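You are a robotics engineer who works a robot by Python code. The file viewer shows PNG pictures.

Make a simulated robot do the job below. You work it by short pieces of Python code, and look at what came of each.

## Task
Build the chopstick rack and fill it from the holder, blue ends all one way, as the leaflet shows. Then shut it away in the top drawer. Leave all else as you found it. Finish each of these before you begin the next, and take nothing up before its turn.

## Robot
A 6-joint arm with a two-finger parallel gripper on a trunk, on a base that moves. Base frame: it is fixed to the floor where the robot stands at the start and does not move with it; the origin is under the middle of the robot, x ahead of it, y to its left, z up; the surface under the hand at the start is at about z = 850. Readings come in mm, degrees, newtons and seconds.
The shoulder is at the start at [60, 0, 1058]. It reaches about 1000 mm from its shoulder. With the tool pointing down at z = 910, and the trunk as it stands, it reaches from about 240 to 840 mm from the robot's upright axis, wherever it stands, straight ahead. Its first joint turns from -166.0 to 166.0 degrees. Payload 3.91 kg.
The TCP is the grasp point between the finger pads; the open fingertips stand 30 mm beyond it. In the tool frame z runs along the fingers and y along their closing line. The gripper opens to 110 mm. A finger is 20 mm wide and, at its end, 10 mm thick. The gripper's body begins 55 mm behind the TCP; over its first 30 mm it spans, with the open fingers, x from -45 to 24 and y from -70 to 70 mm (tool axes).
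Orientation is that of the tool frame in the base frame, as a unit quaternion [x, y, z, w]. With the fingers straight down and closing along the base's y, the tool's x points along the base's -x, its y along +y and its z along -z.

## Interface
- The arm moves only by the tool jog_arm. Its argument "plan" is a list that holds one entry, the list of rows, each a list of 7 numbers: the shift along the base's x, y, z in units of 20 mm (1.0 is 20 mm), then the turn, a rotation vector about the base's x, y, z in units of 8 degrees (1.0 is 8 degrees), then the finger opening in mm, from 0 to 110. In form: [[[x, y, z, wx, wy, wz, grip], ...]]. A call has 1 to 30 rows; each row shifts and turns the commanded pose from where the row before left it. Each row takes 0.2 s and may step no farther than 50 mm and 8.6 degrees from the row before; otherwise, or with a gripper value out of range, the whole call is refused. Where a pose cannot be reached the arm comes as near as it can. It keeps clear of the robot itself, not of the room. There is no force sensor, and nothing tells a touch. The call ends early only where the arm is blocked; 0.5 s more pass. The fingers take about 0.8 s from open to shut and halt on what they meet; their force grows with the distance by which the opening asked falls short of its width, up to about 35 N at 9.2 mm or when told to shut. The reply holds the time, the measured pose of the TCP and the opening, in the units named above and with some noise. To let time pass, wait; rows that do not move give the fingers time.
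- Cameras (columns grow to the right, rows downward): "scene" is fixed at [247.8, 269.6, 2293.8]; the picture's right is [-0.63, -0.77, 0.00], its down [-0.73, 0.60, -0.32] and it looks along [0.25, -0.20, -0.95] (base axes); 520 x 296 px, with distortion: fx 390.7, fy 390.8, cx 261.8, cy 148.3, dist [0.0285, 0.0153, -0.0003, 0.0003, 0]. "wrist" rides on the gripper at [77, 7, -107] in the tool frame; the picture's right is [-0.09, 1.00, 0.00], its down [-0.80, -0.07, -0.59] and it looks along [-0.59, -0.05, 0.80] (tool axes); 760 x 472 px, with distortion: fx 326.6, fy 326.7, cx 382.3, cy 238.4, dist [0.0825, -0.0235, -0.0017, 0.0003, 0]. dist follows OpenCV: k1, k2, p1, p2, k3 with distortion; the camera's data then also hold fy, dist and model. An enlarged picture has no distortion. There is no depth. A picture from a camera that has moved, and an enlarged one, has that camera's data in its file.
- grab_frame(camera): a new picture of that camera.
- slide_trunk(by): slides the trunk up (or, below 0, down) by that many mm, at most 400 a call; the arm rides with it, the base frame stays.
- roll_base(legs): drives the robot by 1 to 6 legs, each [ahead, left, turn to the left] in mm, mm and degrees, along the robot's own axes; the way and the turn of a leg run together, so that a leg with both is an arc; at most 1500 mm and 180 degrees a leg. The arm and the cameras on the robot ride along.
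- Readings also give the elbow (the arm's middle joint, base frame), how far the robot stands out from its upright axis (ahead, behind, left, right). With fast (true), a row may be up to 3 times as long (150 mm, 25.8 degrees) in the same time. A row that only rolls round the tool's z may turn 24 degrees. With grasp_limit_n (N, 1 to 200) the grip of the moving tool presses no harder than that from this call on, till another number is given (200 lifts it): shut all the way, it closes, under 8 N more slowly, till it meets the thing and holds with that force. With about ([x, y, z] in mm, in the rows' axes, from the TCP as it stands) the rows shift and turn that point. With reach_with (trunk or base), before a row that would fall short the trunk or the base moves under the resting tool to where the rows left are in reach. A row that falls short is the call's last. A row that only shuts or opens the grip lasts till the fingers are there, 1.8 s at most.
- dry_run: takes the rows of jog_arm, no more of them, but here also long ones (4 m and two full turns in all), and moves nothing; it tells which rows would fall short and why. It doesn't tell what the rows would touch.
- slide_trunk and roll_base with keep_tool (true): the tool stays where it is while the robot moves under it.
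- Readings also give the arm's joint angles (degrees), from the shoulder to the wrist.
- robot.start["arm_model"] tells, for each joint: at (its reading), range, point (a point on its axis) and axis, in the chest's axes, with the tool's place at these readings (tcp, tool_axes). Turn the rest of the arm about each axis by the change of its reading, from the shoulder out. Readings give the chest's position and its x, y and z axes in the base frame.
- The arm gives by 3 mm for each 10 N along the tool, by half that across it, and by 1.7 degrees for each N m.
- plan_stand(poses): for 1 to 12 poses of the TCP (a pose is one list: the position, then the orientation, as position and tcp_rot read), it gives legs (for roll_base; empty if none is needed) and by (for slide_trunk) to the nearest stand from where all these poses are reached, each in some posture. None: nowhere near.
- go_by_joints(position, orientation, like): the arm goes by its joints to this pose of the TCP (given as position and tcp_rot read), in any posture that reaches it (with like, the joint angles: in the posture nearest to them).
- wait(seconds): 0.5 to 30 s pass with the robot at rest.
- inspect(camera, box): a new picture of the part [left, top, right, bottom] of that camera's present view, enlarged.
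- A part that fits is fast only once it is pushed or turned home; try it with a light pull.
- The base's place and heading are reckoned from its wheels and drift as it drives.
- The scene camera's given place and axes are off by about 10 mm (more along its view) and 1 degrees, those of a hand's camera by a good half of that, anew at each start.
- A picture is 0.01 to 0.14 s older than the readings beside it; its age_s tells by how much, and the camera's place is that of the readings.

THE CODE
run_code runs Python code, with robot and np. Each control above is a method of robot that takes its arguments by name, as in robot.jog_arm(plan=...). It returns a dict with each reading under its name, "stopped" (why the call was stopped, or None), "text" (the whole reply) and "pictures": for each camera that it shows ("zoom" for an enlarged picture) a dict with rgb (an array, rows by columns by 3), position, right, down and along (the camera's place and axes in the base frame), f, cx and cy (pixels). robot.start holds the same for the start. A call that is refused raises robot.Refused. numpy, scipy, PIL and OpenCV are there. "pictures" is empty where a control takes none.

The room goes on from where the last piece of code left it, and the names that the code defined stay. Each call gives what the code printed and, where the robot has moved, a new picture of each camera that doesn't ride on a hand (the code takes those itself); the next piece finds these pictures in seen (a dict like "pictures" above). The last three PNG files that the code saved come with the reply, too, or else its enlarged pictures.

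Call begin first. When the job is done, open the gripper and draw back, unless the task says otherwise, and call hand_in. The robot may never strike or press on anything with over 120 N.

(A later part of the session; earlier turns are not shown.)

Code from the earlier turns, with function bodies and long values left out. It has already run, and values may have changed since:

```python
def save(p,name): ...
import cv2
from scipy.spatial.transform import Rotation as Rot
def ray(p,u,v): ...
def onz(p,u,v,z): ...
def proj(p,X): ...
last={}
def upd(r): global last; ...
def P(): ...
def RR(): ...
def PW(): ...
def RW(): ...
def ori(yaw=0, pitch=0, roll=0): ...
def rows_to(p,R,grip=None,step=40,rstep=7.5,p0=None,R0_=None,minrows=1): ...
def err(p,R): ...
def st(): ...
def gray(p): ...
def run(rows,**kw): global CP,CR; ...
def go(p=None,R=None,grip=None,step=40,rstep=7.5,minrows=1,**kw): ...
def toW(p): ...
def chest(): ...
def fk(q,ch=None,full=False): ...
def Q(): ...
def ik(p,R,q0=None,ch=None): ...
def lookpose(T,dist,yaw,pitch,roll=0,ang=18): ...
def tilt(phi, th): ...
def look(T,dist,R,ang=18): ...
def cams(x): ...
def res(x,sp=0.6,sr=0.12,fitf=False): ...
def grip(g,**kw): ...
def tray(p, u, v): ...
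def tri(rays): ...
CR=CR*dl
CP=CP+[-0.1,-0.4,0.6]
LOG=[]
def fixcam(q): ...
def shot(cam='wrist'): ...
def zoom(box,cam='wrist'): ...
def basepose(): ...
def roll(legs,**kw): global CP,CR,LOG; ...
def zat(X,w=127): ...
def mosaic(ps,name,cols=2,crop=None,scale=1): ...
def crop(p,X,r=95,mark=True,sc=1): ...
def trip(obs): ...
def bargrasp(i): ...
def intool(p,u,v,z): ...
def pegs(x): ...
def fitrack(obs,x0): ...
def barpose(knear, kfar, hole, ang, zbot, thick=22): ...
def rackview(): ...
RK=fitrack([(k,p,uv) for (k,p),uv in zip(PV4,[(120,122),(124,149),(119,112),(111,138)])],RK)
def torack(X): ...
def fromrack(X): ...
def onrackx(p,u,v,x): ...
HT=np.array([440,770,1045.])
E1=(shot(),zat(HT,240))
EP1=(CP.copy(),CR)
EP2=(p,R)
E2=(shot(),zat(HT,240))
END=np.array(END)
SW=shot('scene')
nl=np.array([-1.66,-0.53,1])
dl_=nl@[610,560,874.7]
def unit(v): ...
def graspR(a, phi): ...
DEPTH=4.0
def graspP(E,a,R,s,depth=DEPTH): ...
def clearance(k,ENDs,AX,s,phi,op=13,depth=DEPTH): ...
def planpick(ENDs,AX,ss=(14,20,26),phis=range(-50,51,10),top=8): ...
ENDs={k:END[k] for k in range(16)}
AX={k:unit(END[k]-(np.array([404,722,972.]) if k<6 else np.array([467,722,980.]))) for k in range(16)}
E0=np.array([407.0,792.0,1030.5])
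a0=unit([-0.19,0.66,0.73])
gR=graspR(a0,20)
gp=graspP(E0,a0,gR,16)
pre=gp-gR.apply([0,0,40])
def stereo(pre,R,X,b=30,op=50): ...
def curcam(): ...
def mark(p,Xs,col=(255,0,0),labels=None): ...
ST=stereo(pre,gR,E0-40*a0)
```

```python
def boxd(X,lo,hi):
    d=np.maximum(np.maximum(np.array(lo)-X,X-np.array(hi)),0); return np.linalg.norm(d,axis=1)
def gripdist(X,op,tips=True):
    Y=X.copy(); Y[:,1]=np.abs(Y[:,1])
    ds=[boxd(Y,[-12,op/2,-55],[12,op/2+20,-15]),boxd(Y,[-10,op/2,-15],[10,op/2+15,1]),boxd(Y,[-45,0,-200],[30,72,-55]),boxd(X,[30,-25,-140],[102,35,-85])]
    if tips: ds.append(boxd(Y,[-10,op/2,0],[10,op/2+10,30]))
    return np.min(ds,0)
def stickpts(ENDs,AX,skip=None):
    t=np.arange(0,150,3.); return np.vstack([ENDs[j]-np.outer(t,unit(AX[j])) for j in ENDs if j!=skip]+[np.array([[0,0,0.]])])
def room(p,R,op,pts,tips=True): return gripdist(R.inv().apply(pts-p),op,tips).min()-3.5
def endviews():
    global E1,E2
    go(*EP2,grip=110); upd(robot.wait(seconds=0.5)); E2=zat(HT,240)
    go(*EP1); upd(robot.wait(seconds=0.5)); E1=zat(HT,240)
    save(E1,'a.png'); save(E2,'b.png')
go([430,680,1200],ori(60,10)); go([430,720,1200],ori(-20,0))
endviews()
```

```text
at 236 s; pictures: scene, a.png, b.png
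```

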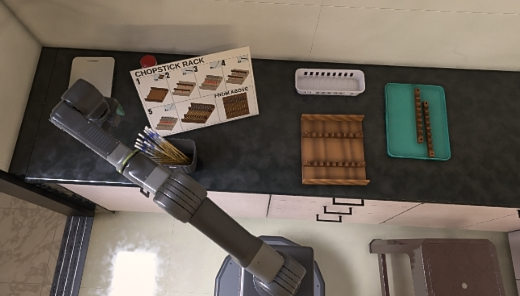

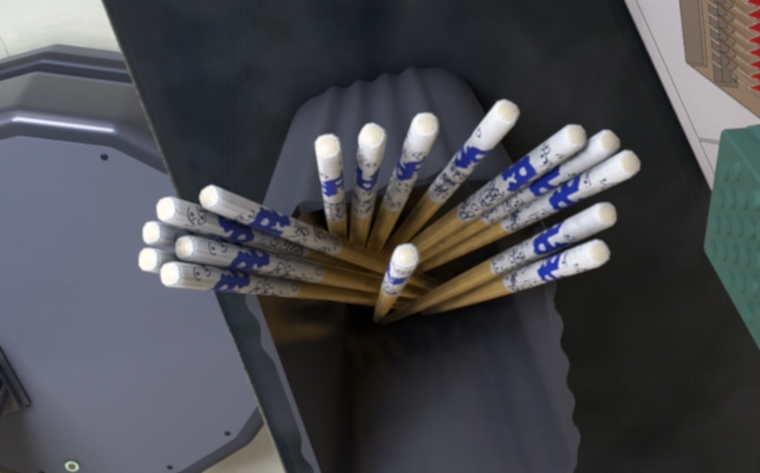

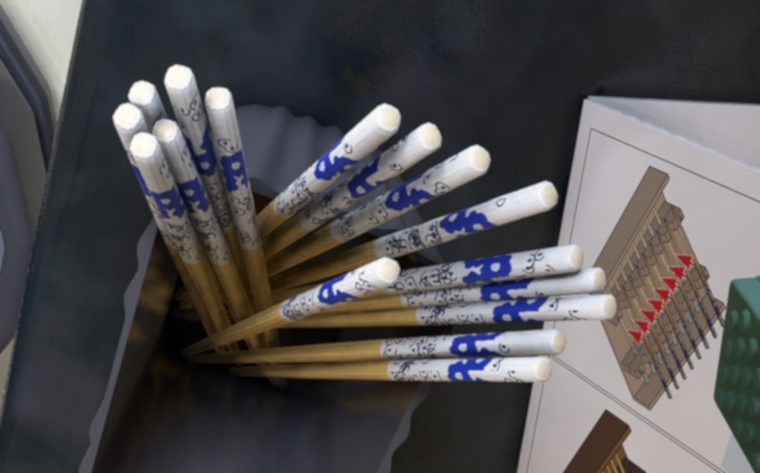

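```python
def recon(e1,e2,b1,b2,verbose=True):
    ENDs={};AX={}
    for k in e1:
        ENDs[k],e=trip([(E1,e1[k]),(E2,e2[k])])
        if k in b1 and k in b2:
            X,eb=trip([(E1,b1[k]),(E2,b2[k])]); AX[k]=unit(ENDs[k]-X)
            if verbose: print(k,ENDs[k],e[0],AX[k],round(np.linalg.norm(ENDs[k]-X),1),eb[0])
        elif verbose: print(k,ENDs[k],e[0])
    for k in e1:
        if k not in AX:
            j=min((j for j in b1 if j in b2),key=lambda j:np.linalg.norm(ENDs[j]-ENDs[k])); AX[k]=unit(ENDs[k]-(ENDs[j]-170*AX[j]))
    return ENDs,AX
e1=dict(enumerate([(211,197),(167,209),(153,233),(149,260),(186,247),(171,274),(328,145),(372,135),(425,124),(506,111),(574,136),(607,141),(629,162),(605,214),(598,251),(406,256)]))
e2=dict(enumerate([(218,98),(178,77),(141,93),(127,116),(166,131),(144,145),(388,116),(430,136),(479,158),(547,194),(574,257),(597,280),(608,306),(557,342),(542,369),(388,270)]))
b1={0:(338,247),4:(324,274),5:(298,289),6:(337,222),7:(361,220),8:(388,212),9:(434,196),10:(464,212),11:(487,220),12:(503,227),13:(494,266),14:(506,284),15:(389,292)}
b2={0:(250,243),4:(221,262),5:(192,258),6:(281,210),7:(306,222),8:(336,233),9:(377,248),10:(388,280),11:(403,297),12:(418,317),13:(382,349),14:(389,370),15:(283,314)}
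ENDs,AX=recon(e1,e2,b1,b2)
def clearance(k,ENDs,AX,s,phi,op=14,depth=DEPTH):
    R=graspR(AX[k],phi); p=graspP(ENDs[k],AX[k],R,s,depth); pts=stickpts(ENDs,AX,k)
    X=R.inv().apply(pts-p); return min(gripdist(X+[0,0,b],op).min() for b in (0,15,30,45))-3.5
planpick(ENDs,AX,phis=range(-40,41,10));
k=15; gR=graspR(AX[k],0); gp=graspP(ENDs[k],AX[k],gR,20); pts=stickpts(ENDs,AX)
pre=gp-gR.apply([0,0,45]); print(gp,[room(pre+gR.apply([0,dy,0]),gR,0,pts) for dy in (-35,-15,0,15,35)],ik(gp,gR,q0=np.array([-50,30,70,30,60,-60.])))
```

```text
0 [ 394.45  778.82 1017.96] 0.02 [-0.25  0.67  0.69] 84.9 0.23
1 [ 384.41  783.1  1028.  ] 0.09
2 [ 376.79  775.35 1024.15] 0.0
3 [ 375.55  771.77 1032.54] 0.09
4 [ 384.65  769.29 1025.49] 0.17 [-0.27  0.63  0.73] 89.1 0.02
5 [ 381.12  767.96 1036.34] 0.18 [-0.21  0.61  0.76] 88.0 0.27
6 [ 432.65  794.45 1038.74] 0.15 [0.15 0.66 0.74] 78.6 0.67
7 [ 443.77  793.24 1036.84] 0.28 [0.2  0.67 0.72] 75.0 0.63
8 [ 457.07  792.11 1035.49] 0.23 [0.26 0.66 0.7 ] 73.7 0.2
9 [ 477.22  789.03 1032.63] 0.17 [0.29 0.61 0.73] 81.3 0.05
10 [ 493.63  774.56 1025.76] 0.15 [0.4  0.57 0.72] 80.6 0.21
11 [ 501.64  771.57 1027.36] 0.33 [0.41 0.57 0.71] 80.9 0.63
12 [ 505.2   768.21 1034.49] 0.08 [0.4  0.56 0.73] 79.6 0.4
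13 [ 497.98  753.7  1032.86] 0.19 [0.36 0.57 0.74] 84.1 0.29
14 [ 493.5   749.85 1043.99] 0.25 [0.29 0.56 0.78] 80.3 0.33
15 [ 445.03  762.31 1045.71] 0.28 [0.16 0.61 0.78] 84.0 0.2
[(6.0, 15.0, 16.2, 20.0, 0.0), (5.1, 14.0, 5.5, 14.0, -10.0), (2.8, 13.0, 2.9, 26.0, 0.0), (-0.4, 5.0, -0.2, 14.0, 0.0), (-1.0, 12.0, -0.8, 20.0, 10.0), (-3.2, 9.0, -2.8, 14.0, 10.0), (-3.2, 6.0, -2.6, 14.0, -20.0), (-3.5, 11.0, -3.5, 20.0, 0.0)]
[ 436.62  730.61 1046.39] [np.float64(39.126732365105845), np.float64(37.8037528561266), np.float64(37.499999999999815), np.float64(37.80375285612658), np.float64(37.6866602932951)] (array([-42.14,  33.84,  84.75,  61.14,  28.83, -79.63]), np.float64(2.594647846096448e-13))
at 236 s; pictures: none, as the robot has not moved
```

```python
def stereo(pre,R,X,pts,b=35):
    out=[]
    for dy in (-b,b):
        assert room(pre+R.apply([0,dy,0]),R,0,pts)>10
        go(pre+R.apply([0,dy,0]),R,0,step=20); upd(robot.wait(seconds=0.5))
        u,v=proj(curcam(),X)[0]
        out.append(zoom([u-170,0,u+170,211]))
    return out
def topre(pre,gR):
    go([430,720,1190],ori(-10,0),0)
    go([420,660,1190],ori(60,15),0)
    go(pre-gR.apply([0,0,30])+[0,0,40],gR,0)
topre(pre,gR)
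ST=stereo(pre,gR,ENDs[k]-40*AX[k],pts)
for p,n in zip(ST,'abc'): save(mark(p,[ENDs[k],ENDs[k]-80*AX[k]]),n+'.png')
```

```text
at 246 s; pictures: scene, a.png, b.png
```

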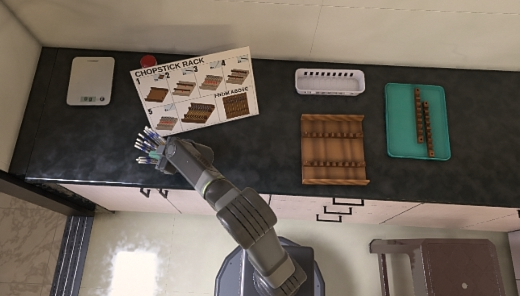

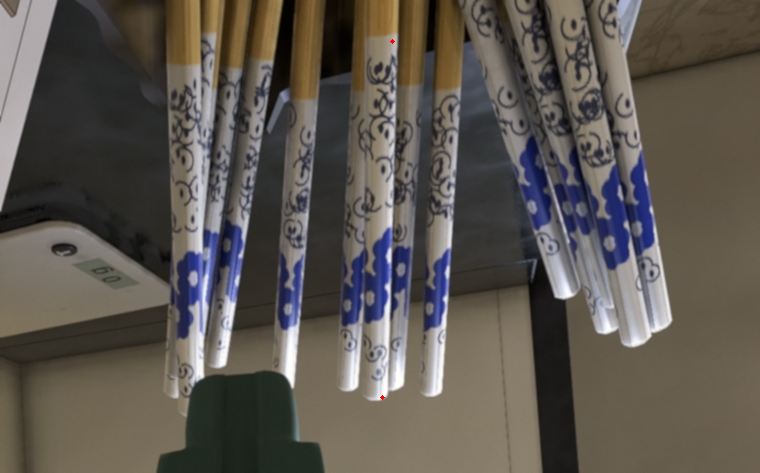

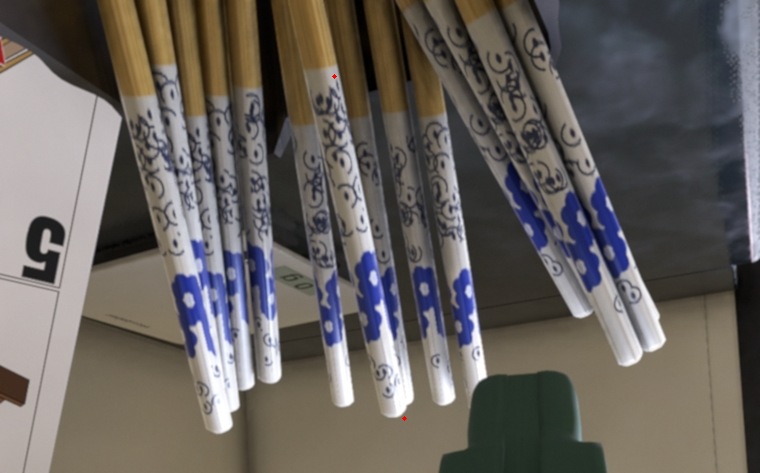

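```python
def refine(ea,ba,eb,bb):
    E,e=trip([(ST[0],ea),(ST[1],eb)]); B,e2_=trip([(ST[0],ba),(ST[1],bb)])
    print('end shift (tool)',gR.inv().apply(E-ENDs[k]),e,'L',round(np.linalg.norm(E-B),1),e2_,'axis',unit(E-B),'was',AX[k])
    ENDs[k]=E; AX[k]=unit(E-B)
refine((375,397),(381,37),(392,412),(321,69))
gR=graspR(AX[k],0); gp=graspP(ENDs[k],AX[k],gR,20,depth=6)
go(gp-gR.apply([0,0,45]),gR,16); go(gp-gR.apply([0,0,15]),step=15); upd(robot.wait(seconds=0.5))
a=zoom([190,0,570,236]); save(mark(a,[ENDs[k],ENDs[k]-80*AX[k]]),'a.png')
go(gp,step=8); upd(robot.wait(seconds=0.5))
b=zoom([190,0,570,236]); save(mark(b,[ENDs[k],ENDs[k]-80*AX[k]]),'b.png')
save(zoom([120,115,215,180],'scene'),'c.png')
```

```text
end shift (tool) [ 2.71 -2.36 -3.02] [0.76, 0.76] L 78.5 [0.3, 0.3] axis [0.16 0.58 0.8 ] was [0.16 0.61 0.78]
at 249 s; pictures: scene, a.png, b.png, c.png
```

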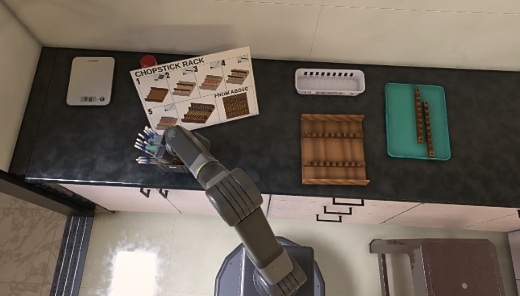

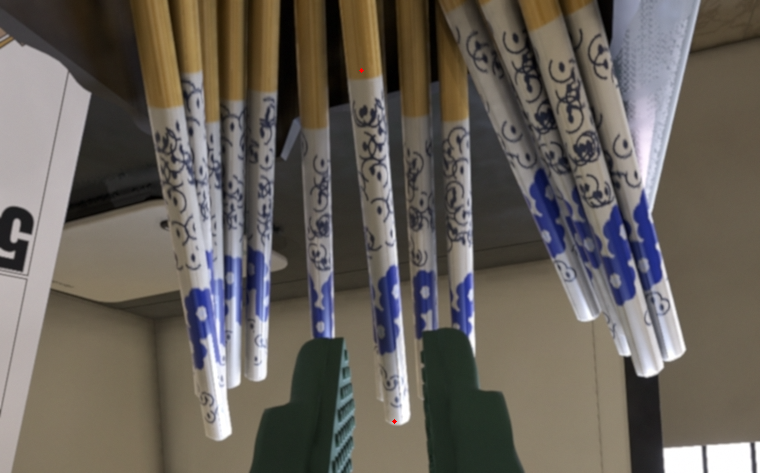

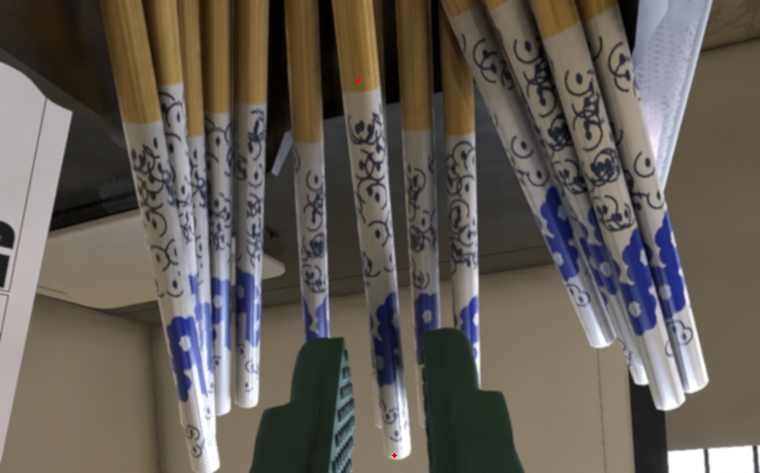

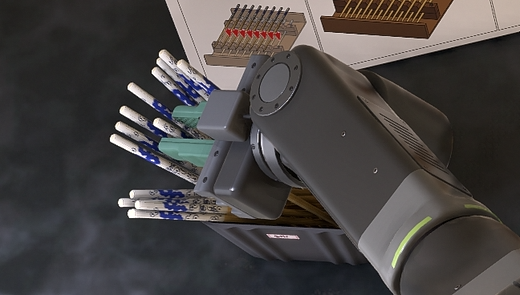

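```python
print(grip(0,grasp_limit_n=20))
a=zoom([190,0,570,236]); save(a,'a.png')
print(ik(gp+170*AX[k],gR))
go(gp+40*AX[k],step=8); s1=zoom([110,105,215,180],'scene')
go(gp+170*AX[k],step=15); upd(robot.wait(seconds=0.5)); s2=zoom([100,95,215,180],'scene')
mosaic([s1,s2],'c.png')
b=zoom([190,0,570,236]); save(b,'b.png'); print(last['grip_width'])
```

```text
5.4
(array([-49.73,  33.88,  64.54,  34.99,  36.15, -44.96]), np.float64(3.159696744394175e-13))
5.4
at 256 s; pictures: scene, a.png, c.png, b.png
```

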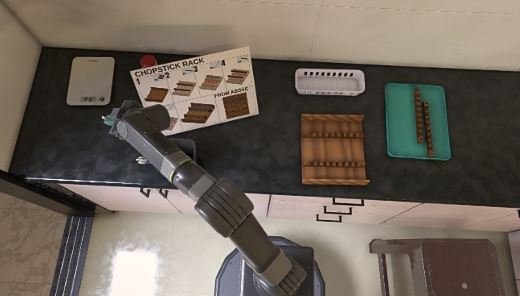

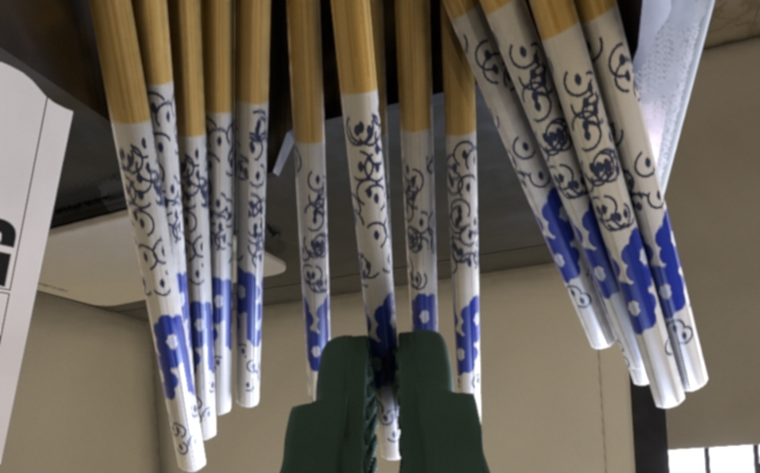

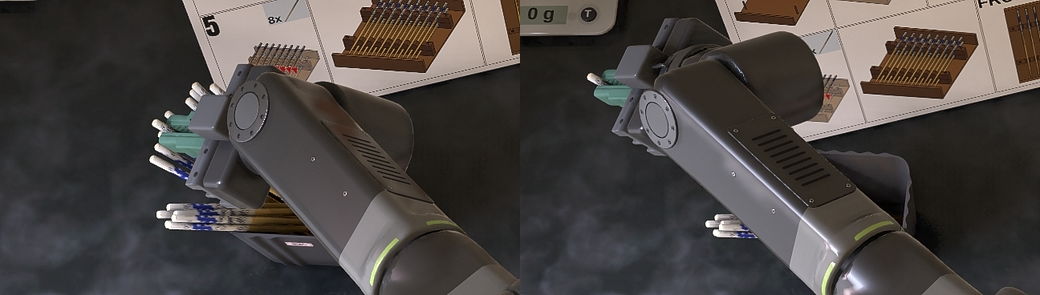

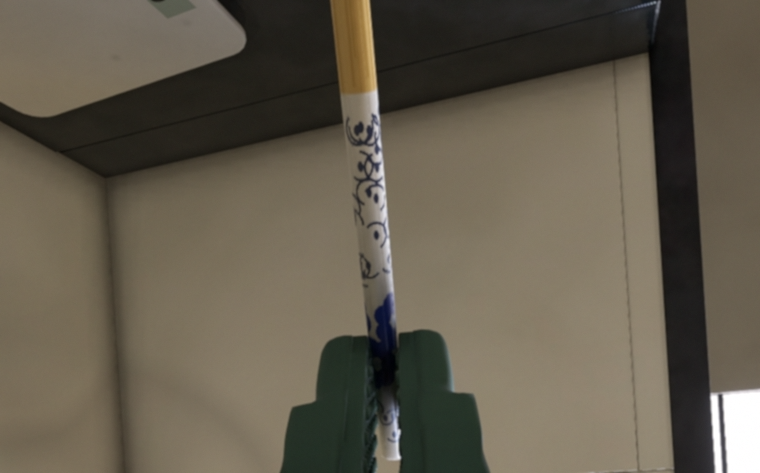

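```python
def torackhover(y,z=980):
    go(CP+[-10,-30,50],step=25)
    go([470,560,1230],ori(55,25))
    go([540,250,1130],ori(RK[3],0))
    go(fromrack([100,y,z]),ori(RK[3],0))
torackhover(0,960); upd(robot.wait(seconds=0.5))
s=zoom([285,108,395,195],'scene'); save(s,'a.png')
b=zoom([190,0,570,236]); save(b,'b.png'); print(last['grip_width'],Q())
print(intool(b,392,458,24),intool(b,359,93,24))
```

```text
5.4 [ 13.1  51.2  64.6   0.2  64.1 -14.9]
[-20.94  -0.66  24.  ] [58.04 -0.04 24.  ]
at 264 s; pictures: scene, a.png, b.png
```

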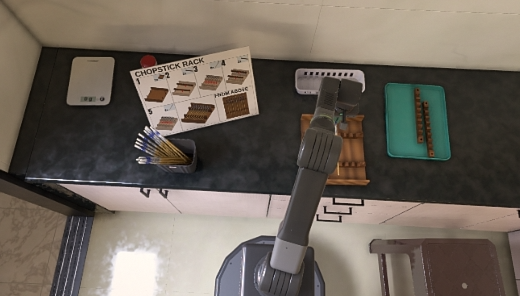

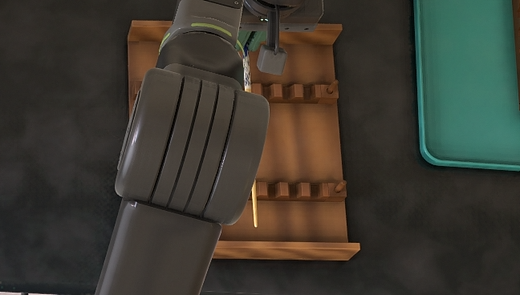

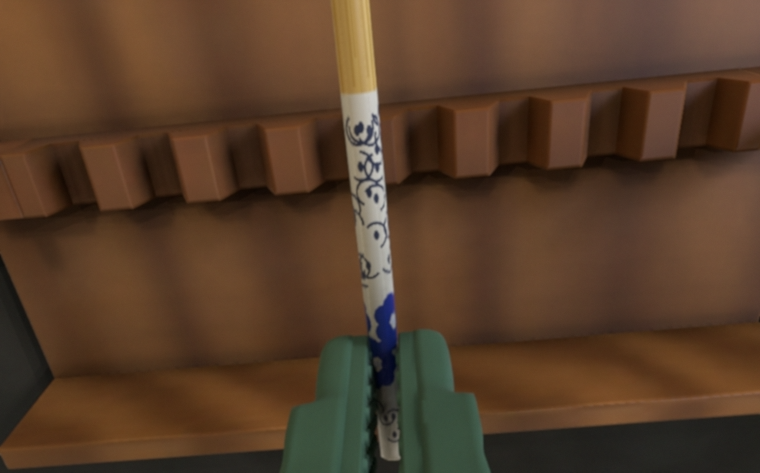

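```python
Pg=pegs(RK)
o1=Pg[2]-onz(s,337,85,Pg[2][2]); o2=Pg[0]-onz(s,342,185,Pg[0][2]); print(o1,o2)
for z in (930,936,942):
    tip=onz(s,255,227,z)+o2; print(z,CR.inv().apply(tip-CP), CR.inv().apply(onz(s,248,86,z)+o1-CP))
# notch tops seen from the hand (tooth top corners, far edge)
for uv in [(100,210),(133,208),(186,200),(217,198),(274,192),(307,190),(456,177),(491,175),(549,168),(584,166),(644,160),(679,158)]:
    print(torack(onz(b,*uv,881)),end=' ')
print(); print(torack(onz(b,54,379,858.5)),torack(onz(b,700,326,858.5)))
```

```text
[ 19.76 -36.56   0.  ] [ 16.66 -37.95   0.  ]
930 [215.69  -7.18  30.  ] [52.2  -4.23 30.  ]
936 [217.33  -6.01  24.  ] [54.54 -3.06 24.  ]
942 [218.97  -4.84  18.  ] [56.89 -1.9  18.  ]
[ 70.69 -75.85 881.  ] [ 70.96 -66.73 881.  ] [ 70.17 -51.83 881.  ] [ 70.39 -43.38 881.  ] [ 70.22 -27.79 881.  ] [ 70.48 -18.91 881.  ] [ 70.69  20.87 881.  ] [ 71.    30.09 881.  ] [ 70.6   45.25 881.  ] [ 70.9   54.35 881.  ] [ 70.8   69.81 881.  ] [ 71.1   78.81 881.  ] 
[ 131.65 -122.02  858.5 ] [130.99 103.89 858.5 ]
at 264 s; pictures: none, as the robot has not moved
```

```python
go(fromrack([-20,0,960])); upd(robot.wait(seconds=0.5)); b2=zoom([190,0,570,236]); save(b2,'a.png')
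go(fromrack([-70,0,960])); upd(robot.wait(seconds=0.5)); b3=zoom([150,0,610,286]); save(b3,'b.png')
```

```text
at 267 s; pictures: scene, a.png, b.png
```

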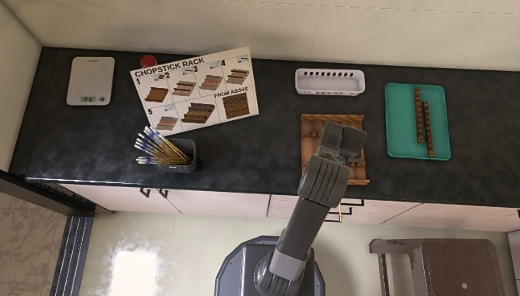

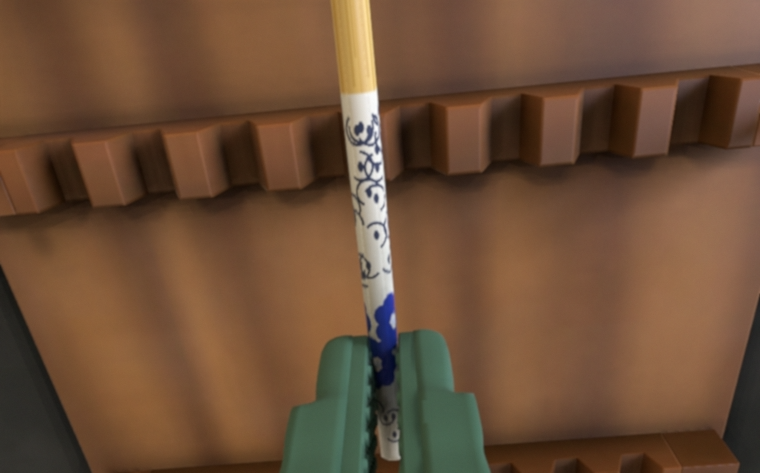

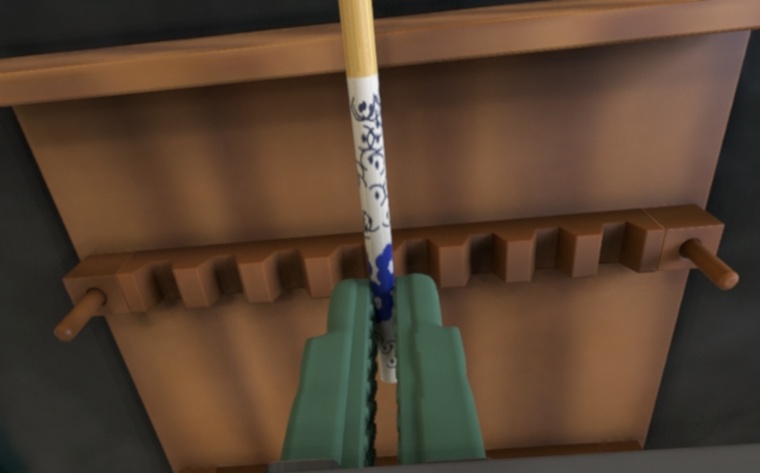

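```python
for uv in [(93,207),(126,205),(179,198),(210,196),(266,190),(298,188),(448,174),(483,172),(540,166),(574,164),(633,157),(668,155)]:
    print(torack(onz(b2,*uv,882.5)),end=' ')
print()
print('front wall top inner',torack(onz(b3,100,96,902)),torack(onz(b3,650,40,902)),'outer',torack(onz(b3,100,68,902)),torack(onz(b3,650,12,902)))
print('pegs',torack(onz(b3,64,333,908.4)),torack(onz(b3,731,281,908.4)))
XO=2.0; YO=1.0
def placepose(slot,layer,endx,zs,dz=0):
    y=-84+24*slot+YO
    return fromrack([XO+120+endx,y,873.3+24*layer+zs+dz]),ori(RK[3],0)
p,R=placepose(7,0,-21,24,dz=22); print(p)
go([p[0],p[1],960],R); go(p,R,step=15); upd(robot.wait(seconds=0.5)); b=zoom([190,0,570,236]); 
def slotmarks(slot,z): return [fromrack([XO+x,-84+24*slot+YO+dy,z]) for x in (52,68) for dy in (-7.5,7.5)]
save(mark(b,slotmarks(7,882.5)),'a.png'); save(zoom([285,108,395,195],'scene'),'b.png')
```

```text
[-50.6  -76.81 882.5 ] [-50.33 -67.78 882.5 ] [-50.86 -53.1  882.5 ] [-50.63 -44.72 882.5 ] [-50.83 -29.55 882.5 ] [-50.59 -21.   882.5 ] [-50.6   18.69 882.5 ] [-50.29  27.81 882.5 ] [-50.46  42.57 882.5 ] [-50.18  51.34 882.5 ] [-50.55  66.37 882.5 ] [-50.25  75.28 882.5 ] 
front wall top inner [-125.38  -72.23  902.  ] [-125.5    72.22  902.  ] outer [-131.73  -69.66  902.  ] [-131.52   71.05  902.  ]
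pegs [ -58.42 -109.08  908.4 ] [-58.44 107.78 908.4 ]
[612.42 170.78 919.3 ]
at 270 s; pictures: scene, a.png, b.png
```

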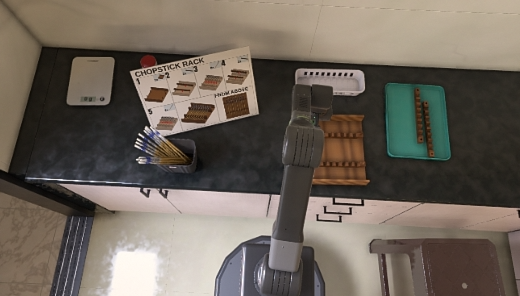

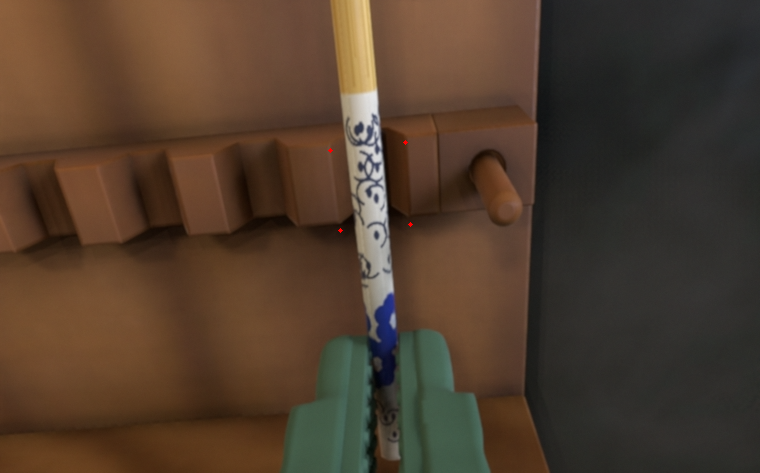

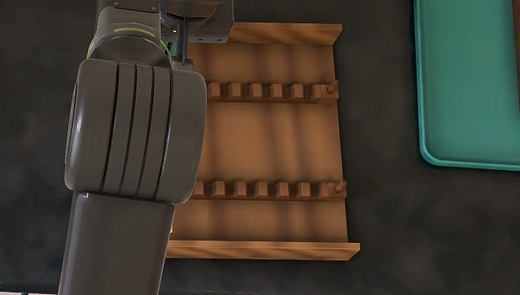

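```python
XO=1.0; YO=0.8; PYAW=2.0
def placepose(slot,layer,endx,zs,dz=0):
    y=-84+24*slot+YO
    return fromrack([XO+120+endx,y,873.3+24*layer+zs+dz]),ori(PYAW,0)
p,R=placepose(7,0,-21,24,dz=1.5)
go(p+[0,0,10],R,step=6); go(p,R,step=3); upd(robot.wait(seconds=0.5)); b=zoom([190,0,570,236]); print(PW()-CP,last['grip_width'])
print(grip(13)); c=zoom([190,0,570,236]); mosaic([b,c],'a.png',scale=0.7)
go(p+[0,0,25],step=8); go(p+[0,0,70],step=25)
go(fromrack([-50,30,1090]),ori(PYAW,0),110); upd(robot.wait(seconds=0.5)); save(zoom([180,0,620,273]),'b.png')
```

```text
[-0.03  1.66 -0.5 ] 5.4
13.3
at 277 s; pictures: scene, a.png, b.png
```

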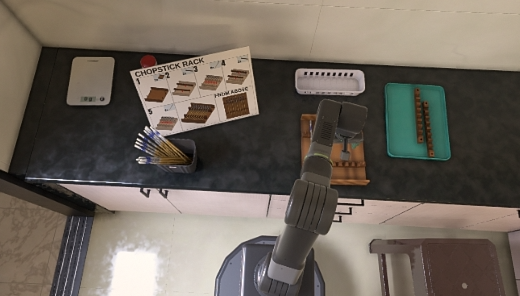

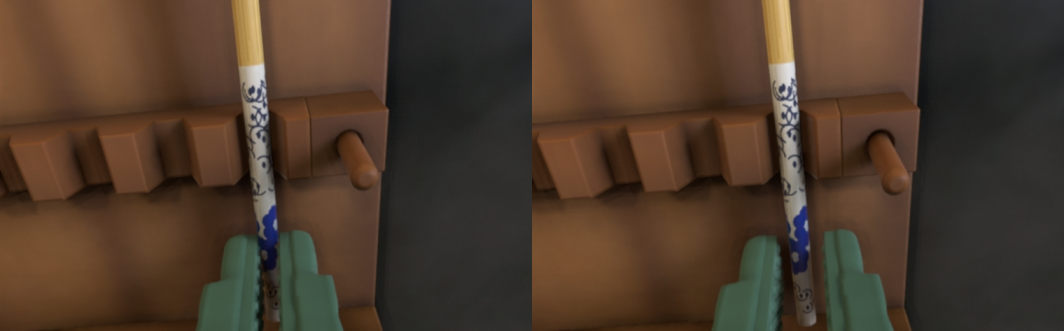

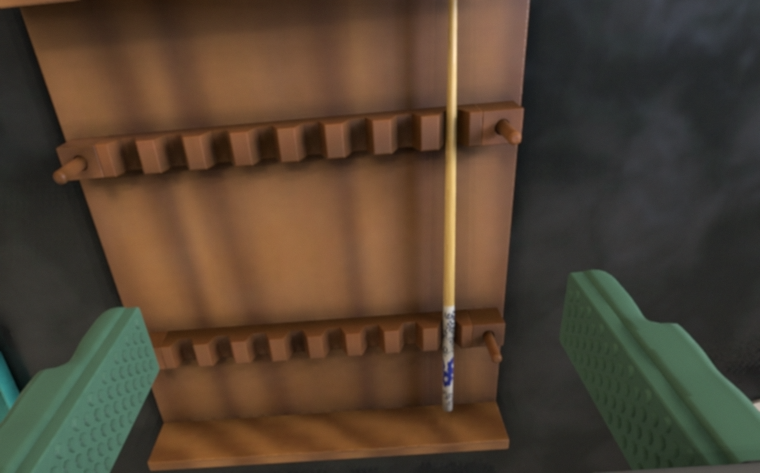

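```python
del ENDs[15],AX[15],e1[15],e2[15],b1[15],b2[15]
def markuv(p,d,col=(255,0,0),lab=True):
    q=dict(p); im=p['rgb'].copy()
    for k_,uv in d.items():
        c=(int(round(uv[0])),int(round(uv[1]))); cv2.circle(im,c,2,col,-1)
        if lab: cv2.putText(im,str(k_),(c[0]+4,c[1]-6),0,0.42,(0,200,0),1)
    q['rgb']=im; return q
def lookholder():
    global E1,E2
    go([470,300,1180],ori(0,0),110); go([430,720,1195],ori(-30,0))
    go(*EP2,grip=110); upd(robot.wait(seconds=0.5)); E2=zat(HT,240)
    go(*EP1); upd(robot.wait(seconds=0.5)); E1=zat(HT,240)
    save(markuv(markuv(E1,e1),b1,lab=False),'a.png'); save(markuv(markuv(E2,e2),b2,lab=False),'b.png')
lookholder()
```

```text
Traceback (most recent call last):
  File "code55", line 1, in <module>
    del ENDs[15],AX[15],e1[15],e2[15],b1[15],b2[15]
                                             ~~^^^^
KeyError: 15
at 277 s; pictures: none, as the robot has not moved
```

```python
U1=dict(e1);U2=dict(e2);W1=dict(b1)
W2={0:(250,243),4:(221,262),5:(192,258),6:(281,210),7:(306,222),8:(336,233),9:(377,248),10:(388,280),11:(403,297),12:(418,317),13:(382,349),14:(389,370)}
def markuv(p,d,col=(255,0,0),lab=True):
    q=dict(p); im=p['rgb'].copy()
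    for k_,uv in d.items():
        c=(int(round(uv[0])),int(round(uv[1]))); cv2.circle(im,c,2,col,-1)
        if lab: cv2.putText(im,str(k_),(c[0]+4,c[1]-6),0,0.42,(0,200,0),1)
    q['rgb']=im; return q
def lookholder():
    global E1,E2
    go([470,300,1180],ori(0,0),110); go([430,720,1195],ori(-30,0))
    go(*EP2,grip=110); upd(robot.wait(seconds=0.5)); E2=zat(HT,240)
    go(*EP1); upd(robot.wait(seconds=0.5)); E1=zat(HT,240)
    save(markuv(markuv(E1,U1),W1,lab=False),'a.png'); save(markuv(markuv(E2,U2),W2,lab=False),'b.png')
lookholder()
```

```text
at 286 s; pictures: scene, a.png, b.png
```

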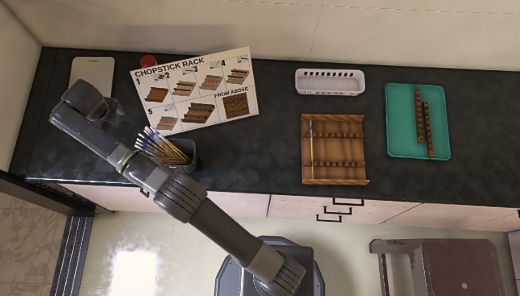

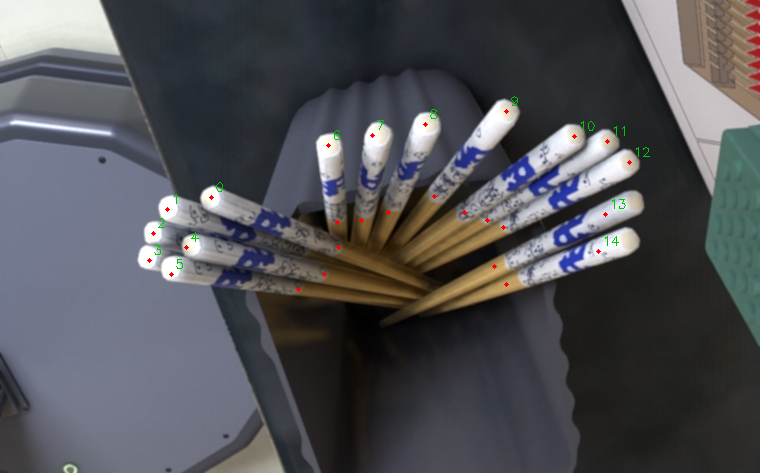

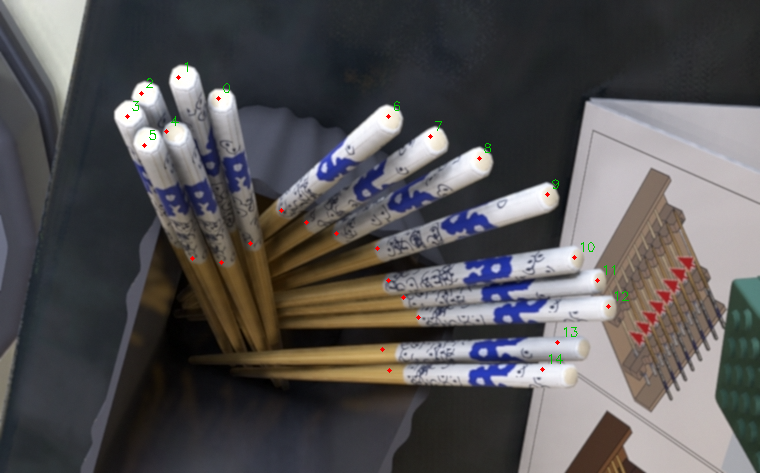

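```python
def update(**kw):
    for n,v in kw.items():
        j=int(n[1:]); U1[j]=v[0]; U2[j]=v[1]
        if len(v)>2: W1[j]=v[2]; W2[j]=v[3]
        else: W1.pop(j,None); W2.pop(j,None)
def prepick(kk=None,phi=None,s=None,phis=range(-30,31,10)):
    global ENDs,AX,k,gR,PHI,SS,ST,pts
    ENDs,AX=recon(U1,U2,W1,W2,verbose=False)
    o=planpick(ENDs,AX,phis=phis,top=5)
    b=o[0] if kk is None else [x for x in o if x[1]==kk][0]
    k=b[1]; SS=b[3] if s is None else s; PHI=b[4] if phi is None else phi
    gR=graspR(AX[k],PHI); gp=graspP(ENDs[k],AX[k],gR,SS); pts=stickpts(ENDs,AX)
    back=45
    while min(room(gp-gR.apply([0,dy,back]),gR,0,pts) for dy in np.linspace(-35,35,9))<15: back+=5
    pre=gp-gR.apply([0,0,back]); q,e=ik(gp,gR,q0=np.array([-50,30,70,30,60,-60.]))
    print('k',k,'s',SS,'phi',PHI,'back',back,ENDs[k],AX[k],'q',q,round(e,1)); assert e<0.5
    topre(pre,gR)
    ST=stereo(pre,gR,ENDs[k]-40*AX[k],pts)
    for p,n in zip(ST,'ab'): save(mark(p,[ENDs[k],ENDs[k]-79*AX[k]]),n+'.png')
update(k14=[(630,239),(569,376),(523,280),(404,375)],k13=[(633,202),(581,349),(506,262),(397,353)],k4=[(192,245),(177,132),(324,274),(224,263)])
prepick(14)
```

```text
[(5.2, 14.0, 5.4, 14.0, 0.0), (0.2, 13.0, 0.8, 26.0, 20.0), (-1.7, 9.0, -1.4, 14.0, 10.0), (-1.9, 5.0, -1.5, 14.0, -10.0), (-3.2, 12.0, -2.4, 26.0, 30.0)]
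k 14 s 14 phi 0 back 45 [ 502.52  748.99 1040.5 ] [0.33 0.56 0.76] q [-44.12  35.56  83.08  42.79  17.19 -51.46] 0.0
at 297 s; pictures: scene, a.png, b.png
```

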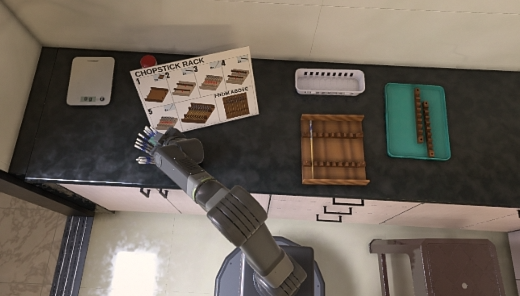

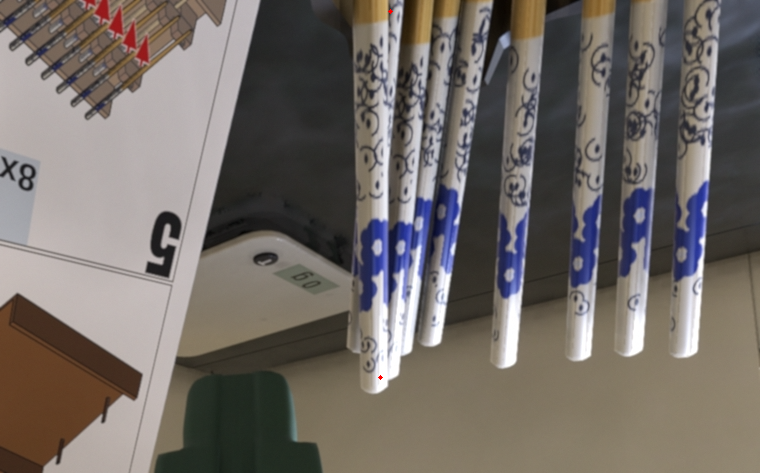

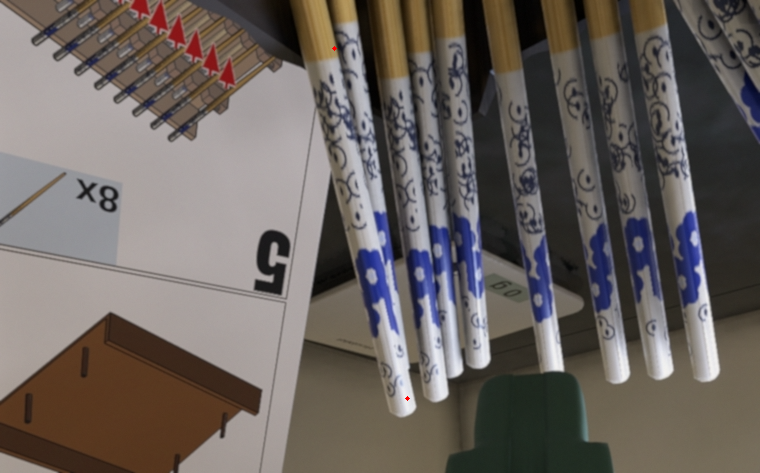

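```python
def inhand():
    b=zoom([190,0,570,236]); xs=np.arange(35,72,0.25)
    uv=proj(b,[CP+CR.apply([x,0,23]) for x in xs]); im=cv2.GaussianBlur(b['rgb'].astype(np.float32),(0,0),2)
    c=np.array([im[int(np.clip(v,0,470)),int(u)] for u,v in uv]); yl=(c[:,0]-c[:,2])/(c[:,0]+c[:,2]+1)
    sc=[yl[i:i+12].mean()-yl[i-12:i].mean() for i in range(12,len(xs)-12)]
    return b,xs[12+int(np.argmax(sc))],max(sc)
def pick(depth=4.5,op=14,pull=170):
    global gR,gp,DEP,PICS
    DEP=depth; gR=graspR(AX[k],PHI); gp=graspP(ENDs[k],AX[k],gR,SS,depth=depth)
    go(gp-gR.apply([0,0,45]),gR,op); go(gp-gR.apply([0,0,15]),step=15); go(gp,step=5); upd(robot.wait(seconds=0.5))
    a=mark(zoom([190,0,570,236]),[ENDs[k],ENDs[k]-79*AX[k]])
    w=grip(0,grasp_limit_n=20); b=zoom([190,0,570,236]); print('width',w); PICS=[a,b]
    mosaic(PICS,'a.png',scale=0.7)
    assert 4.5<w<7.2
    go(gp+40*AX[k],step=8); go(gp+pull*AX[k],step=15); upd(robot.wait(seconds=0.5))
    c,bx,sc=inhand(); print('boundary x',bx,round(sc,2),'expected',79-SS,'width',last['grip_width']); PICS.append(c)
    mosaic(PICS,'a.png',3,scale=0.5)
    assert 4.5<last['grip_width']<7.2
    for D in (U1,U2,W1,W2): D.pop(k,None)
def place(slot,layer):
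    global PICS
    torackhover(-84+24*slot,980)
    c,bx,sc=inhand(); print('boundary x',bx,round(sc,2),'width',last['grip_width'])
    assert abs(bx-(79-SS))<5 and last['grip_width']>4.5
    p,R=placepose(slot,layer,bx-79,30-DEP,dz=1.5)
    go(p+[0,0,25],R,step=20); go(p+[0,0,10],R,step=6); go(p,R,step=3); upd(robot.wait(seconds=0.5)); b=zoom([190,0,570,236])
    grip(13); c=zoom([190,0,570,236]); PICS+=[b,c]
    go(p+[0,0,25],step=8); go(p+[0,0,70],step=25)
    go(fromrack([-55,0,1090]),ori(PYAW,0),110); upd(robot.wait(seconds=0.5)); PICS.append(zoom([180,0,620,273]))
    mosaic(PICS,'c.png',3,scale=0.5)
refine((374,387),(371,22),(402,411),(324,58)); SS=18
pick(5); place(6,0); lookholder()
```

```text
end shift (tool) [-2.85 -1.71 -0.81] [0.42, 0.42] L 80.2 [0.06, 0.06] axis [0.29 0.54 0.79] was [0.33 0.56 0.76]
!! off: reading-cmd [-3.35  1.34 -2.43] [-0.12 -0.16  0.42] at [ 486.6   723.45 1041.7 ]
!! off: reading-cmd [-3.37  1.05 -2.53] [-0.14 -0.02  0.48] at [ 486.59  723.17 1041.6 ]
width 5.7
boundary x 61.75 0.27 expected 61 width 5.7
boundary x 61.75 0.23 width 5.7
at 333 s; pictures: scene, c.png, a.png, b.png
```

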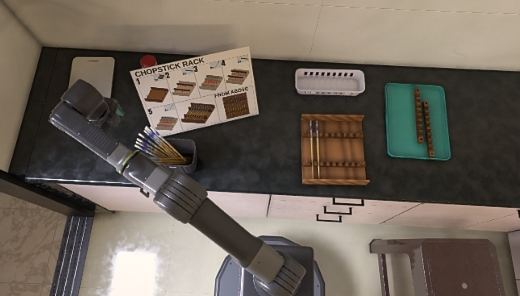

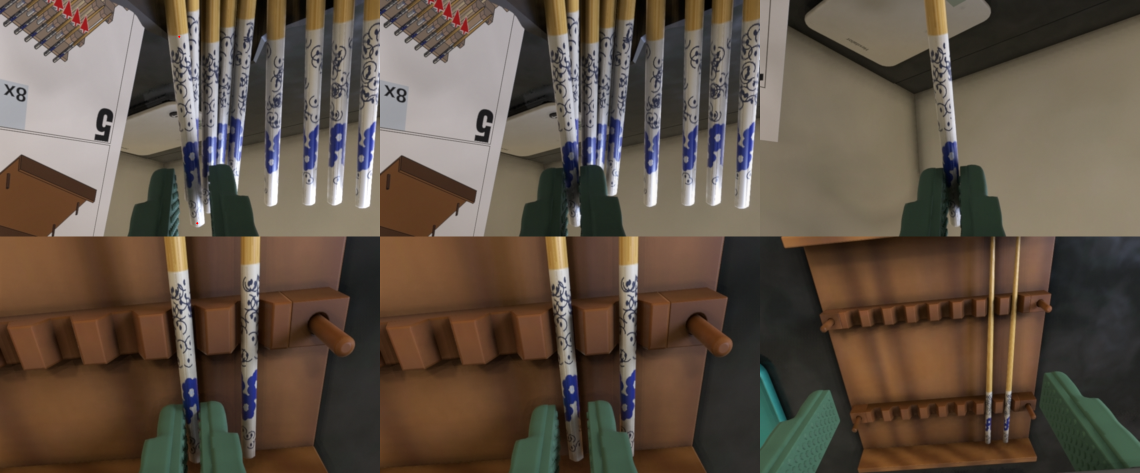

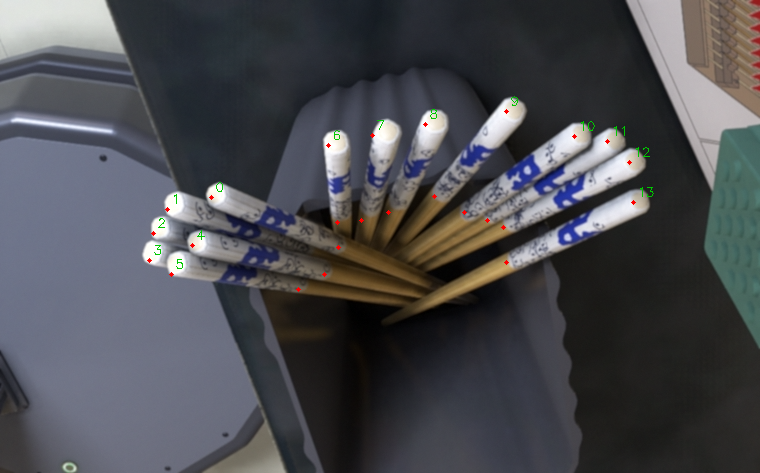

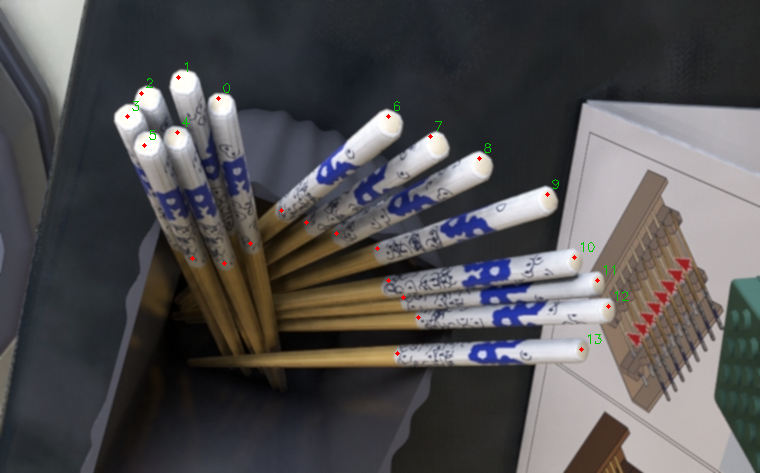

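```python
prepick(13,phi=0,s=18)
```

```text
[(1.3, 13.0, 1.9, 20.0, 30.0), (-1.7, 9.0, -1.4, 14.0, 10.0), (-1.9, 5.0, -1.5, 14.0, -10.0), (-3.2, 12.0, -2.4, 26.0, 30.0), (-3.2, 6.0, -2.6, 14.0, -20.0)]
k 13 s 18 phi 0 back 45 [ 506.35  752.86 1029.16] [0.43 0.56 0.7 ] q [-48.75  37.07  85.92  11.91  12.43 -14.08] 0.0
!! off: reading-cmd [-4.21  1.46  0.1 ] [-0.05 -0.08  0.62] at [ 415.79  661.46 1190.1 ]
at 343 s; pictures: scene, a.png, b.png
```

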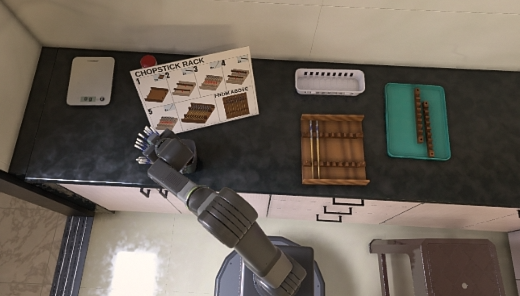

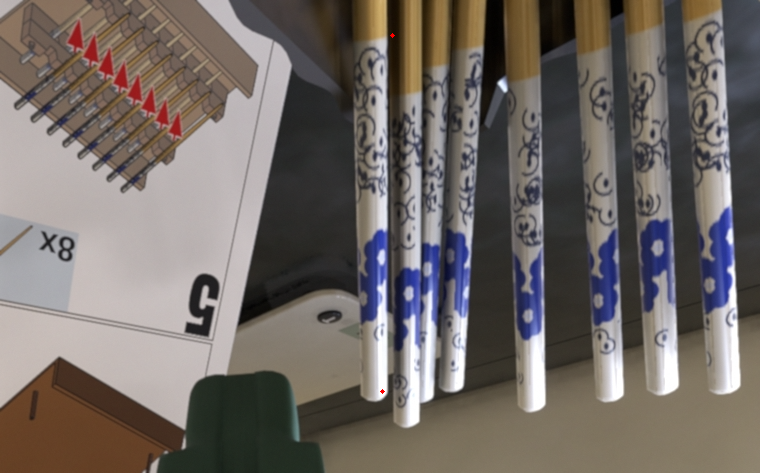

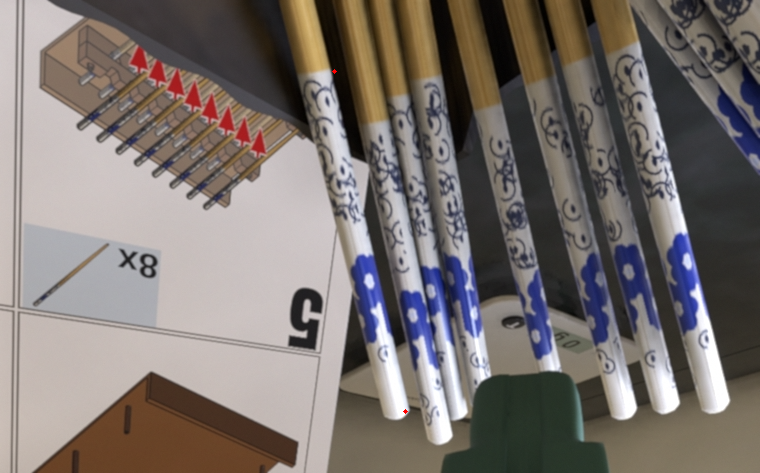

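```python
print(last['robot x, y, heading'],last['chest position'],last['chest axes'],basepose()[0])
for l in LOG[-45:]: print(l[0],l[2],l[3])
print(Q())
```

```text
[172.1, 227.5, -42.0] [172.4, 228.7, 1058.7] [[0.7434, -0.6689, -0.0005], [0.6689, 0.7434, -0.0012], [0.0012, 0.0006, 1.0]] [-25.82 284.09   0.  ]
[ 470.  560. 1230.] [-1.05  0.69 -0.1 ] [-0.06  0.11  0.37]
[ 540.  250. 1130.] [ 1.34  0.97 -2.8 ] [ 0.15 -0.06  0.55]
[613.81  85.78 960.  ] [-1.61  0.1  -2.2 ] [ 0.15 -0.06  0.55]
[493.86  82.4  960.  ] [-2.12  0.95 -1.8 ] [ 0.15 -0.06  0.55]
[443.88  80.99 960.  ] [-1.5   0.44 -1.9 ] [ 0.15 -0.06  0.55]
[612.42 170.78 960.  ] [-0.81  2.98 -0.7 ] [0.11 0.04 0.55]
[612.42 170.78 919.3 ] [-1.15  0.38 -1.8 ] [ 0.15 -0.06  0.55]
[611.42 170.55 908.8 ] [-0.94  0.43 -1.5 ] [ 0.15 -0.06  0.17]
[611.42 170.55 898.8 ] [-0.25  1.6  -0.4 ] [0.13 0.3  0.06]
[611.42 170.55 898.8 ] [-1.    2.13 -2.  ] [ 0.19 -0.17  0.68]
[611.42 170.55 923.8 ] [-0.33  2.88 -0.9 ] [ 0.24 -0.28  0.68]
[611.42 170.55 968.8 ] [-2.05  2.54 -1.8 ] [ 0.24 -0.28  0.68]
[ 463.03  111.54 1090.  ] [-2.59  1.46 -1.1 ] [ 0.26 -0.02  0.68]
[ 470.  300. 1180.] [-0.24  1.85 -1.3 ] [-0.04  0.11  0.21]
[ 430.  720. 1195.] [-1.15  2.14 -2.1 ] [-0.11 -0.01  0.53]
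[ 425.04  785.53 1179.07] [-1.91  1.44 -0.77] [-0.45  0.09  0.15]
[ 443.18  828.33 1171.83] [-0.68  0.2  -1.53] [-0.26  0.01  0.11]
[ 430.  720. 1190.] [-2.11  1.41 -0.  ] [ 0.03 -0.11  0.35]
[ 420.  660. 1190.] [-2.54  0.81 -1.9 ] [-0.04 -0.07  0.51]
[ 459.19  674.91 1135.57] [-2.11  0.6  -0.37] [-0.03 -0.08  0.7 ]
[ 500.91  676.91 1076.06] [-2.22  1.17 -0.96] [0.06 0.04 0.64]
[ 440.48  712.25 1076.06] [-3.11  1.56 -0.76] [-0.05  0.07  0.75]
[ 472.95  690.73 1071.53] [-2.47  1.42  0.07] [-0.12 -0.16  0.42]
[ 484.29  711.66 1053.26] [-1.8   2.51 -1.06] [-0.12 -0.16  0.42]
[ 501.56  743.53 1075.87] [-1.99 -0.3  -1.97] [-0.29  0.04  0.32]
[ 539.26  813.11 1179.  ] [-1.71  1.45 -2.2 ] [-0.29  0.04  0.32]
[ 529.26  783.11 1229.  ] [-1.96  0.22 -0.7 ] [-0.17 -0.06  0.32]
[ 470.  560. 1230.] [-2.75 -0.71 -1.  ] [ 0.15 -0.16  0.11]
[ 540.  250. 1130.] [-0.32  1.9  -0.7 ] [ 0.19 -0.17  0.7 ]
[612.12 145.76 980.  ] [-2.57  1.13 -1.1 ] [ 0.3  -0.13  0.7 ]
[615.85 146.66 924.8 ] [-0.8   1.16  0.3 ] [ 0.19 -0.17  0.31]
[615.85 146.66 909.8 ] [-0.97  1.95 -0.6 ] [ 0.19 -0.17  0.31]
[615.85 146.66 899.8 ] [-2.65  0.97  0.4 ] [ 0.19 -0.17  0.31]
[615.85 146.66 899.8 ] [-2.03  1.93 -0.3 ] [ 0.19 -0.17  0.31]
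[615.85 146.66 924.8 ] [-2.43  1.03  0.8 ] [ 0.19 -0.17  0.31]
[615.85 146.66 969.8 ] [-0.54  2.07 -0.7 ] [ 0.19 -0.17  0.31]
[ 458.87   81.41 1090.  ] [-3.32  1.73  0.  ] [ 0.4  -0.08  0.17]
[ 470.  300. 1180.] [-1.75  1.28 -0.3 ] [ 0.15 -0.07  0.72]
[ 430.  720. 1195.] [-2.83  1.02 -0.3 ] [-0.1  -0.13  0.53]
[ 425.04  785.53 1179.07] [-2.64  2.4  -0.87] [-0.27 -0.18  0.21]
[ 443.18  828.33 1171.83] [-2.99  0.66 -0.33] [-0.26  0.01  0.22]
[ 430.  720. 1190.] [-3.41  0.76  1.4 ] [ 0.28 -0.16  0.6 ]
[ 455.4   686.23 1128.24] [-2.19  0.22  0.56] [-0.28  0.02  0.68]
[ 496.03  681.75 1066.93] [-1.49 -0.15  0.67] [-0.28  0.02  0.68]
[ 440.43  724.27 1066.93] [-2.23  0.97  0.27] [0.05 0.06 0.65]
[-53.5  30.7  93.   -1.7  11.5   2.2]
at 343 s; pictures: none, as the robot has not moved
```

```python
def resync(n=16):
    global CP,CR,LOG
    L=LOG[-n:]
    if len(L)<6: return
    dp=np.mean([l[2] for l in L],0); dr=np.mean([l[3] for l in L],0)
    CP=CP+dp; CR=Rot.from_rotvec(dr,degrees=True)*CR
    LOG=[(l[0],l[1],l[2]-dp,l[3]-dr) for l in L]; print('resync',dp,dr)
refine((373,396),(370,40),(395,415),(314,72))
pick(4.5)
resync(); XO=-0.3; YO=1.6; PYAW=2.3
place(5,0); resync(); lookholder()
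```

```text
end shift (tool) [-0.43 -2.62 -1.37] [0.21, 0.21] L 79.3 [0.28, 0.28] axis [0.41 0.57 0.72] was [0.43 0.56 0.7 ]
width 5.9
boundary x 61.25 0.3 expected 61 width 5.8
resync [-2.39  1.25 -0.11] [-0.09 -0.05  0.56]
boundary x 61.25 0.29 width 5.8
resync [-0.31 -0.36  0.42] [ 0.01 -0.08 -0.09]
at 378 s; pictures: scene, c.png, a.png, b.png
```

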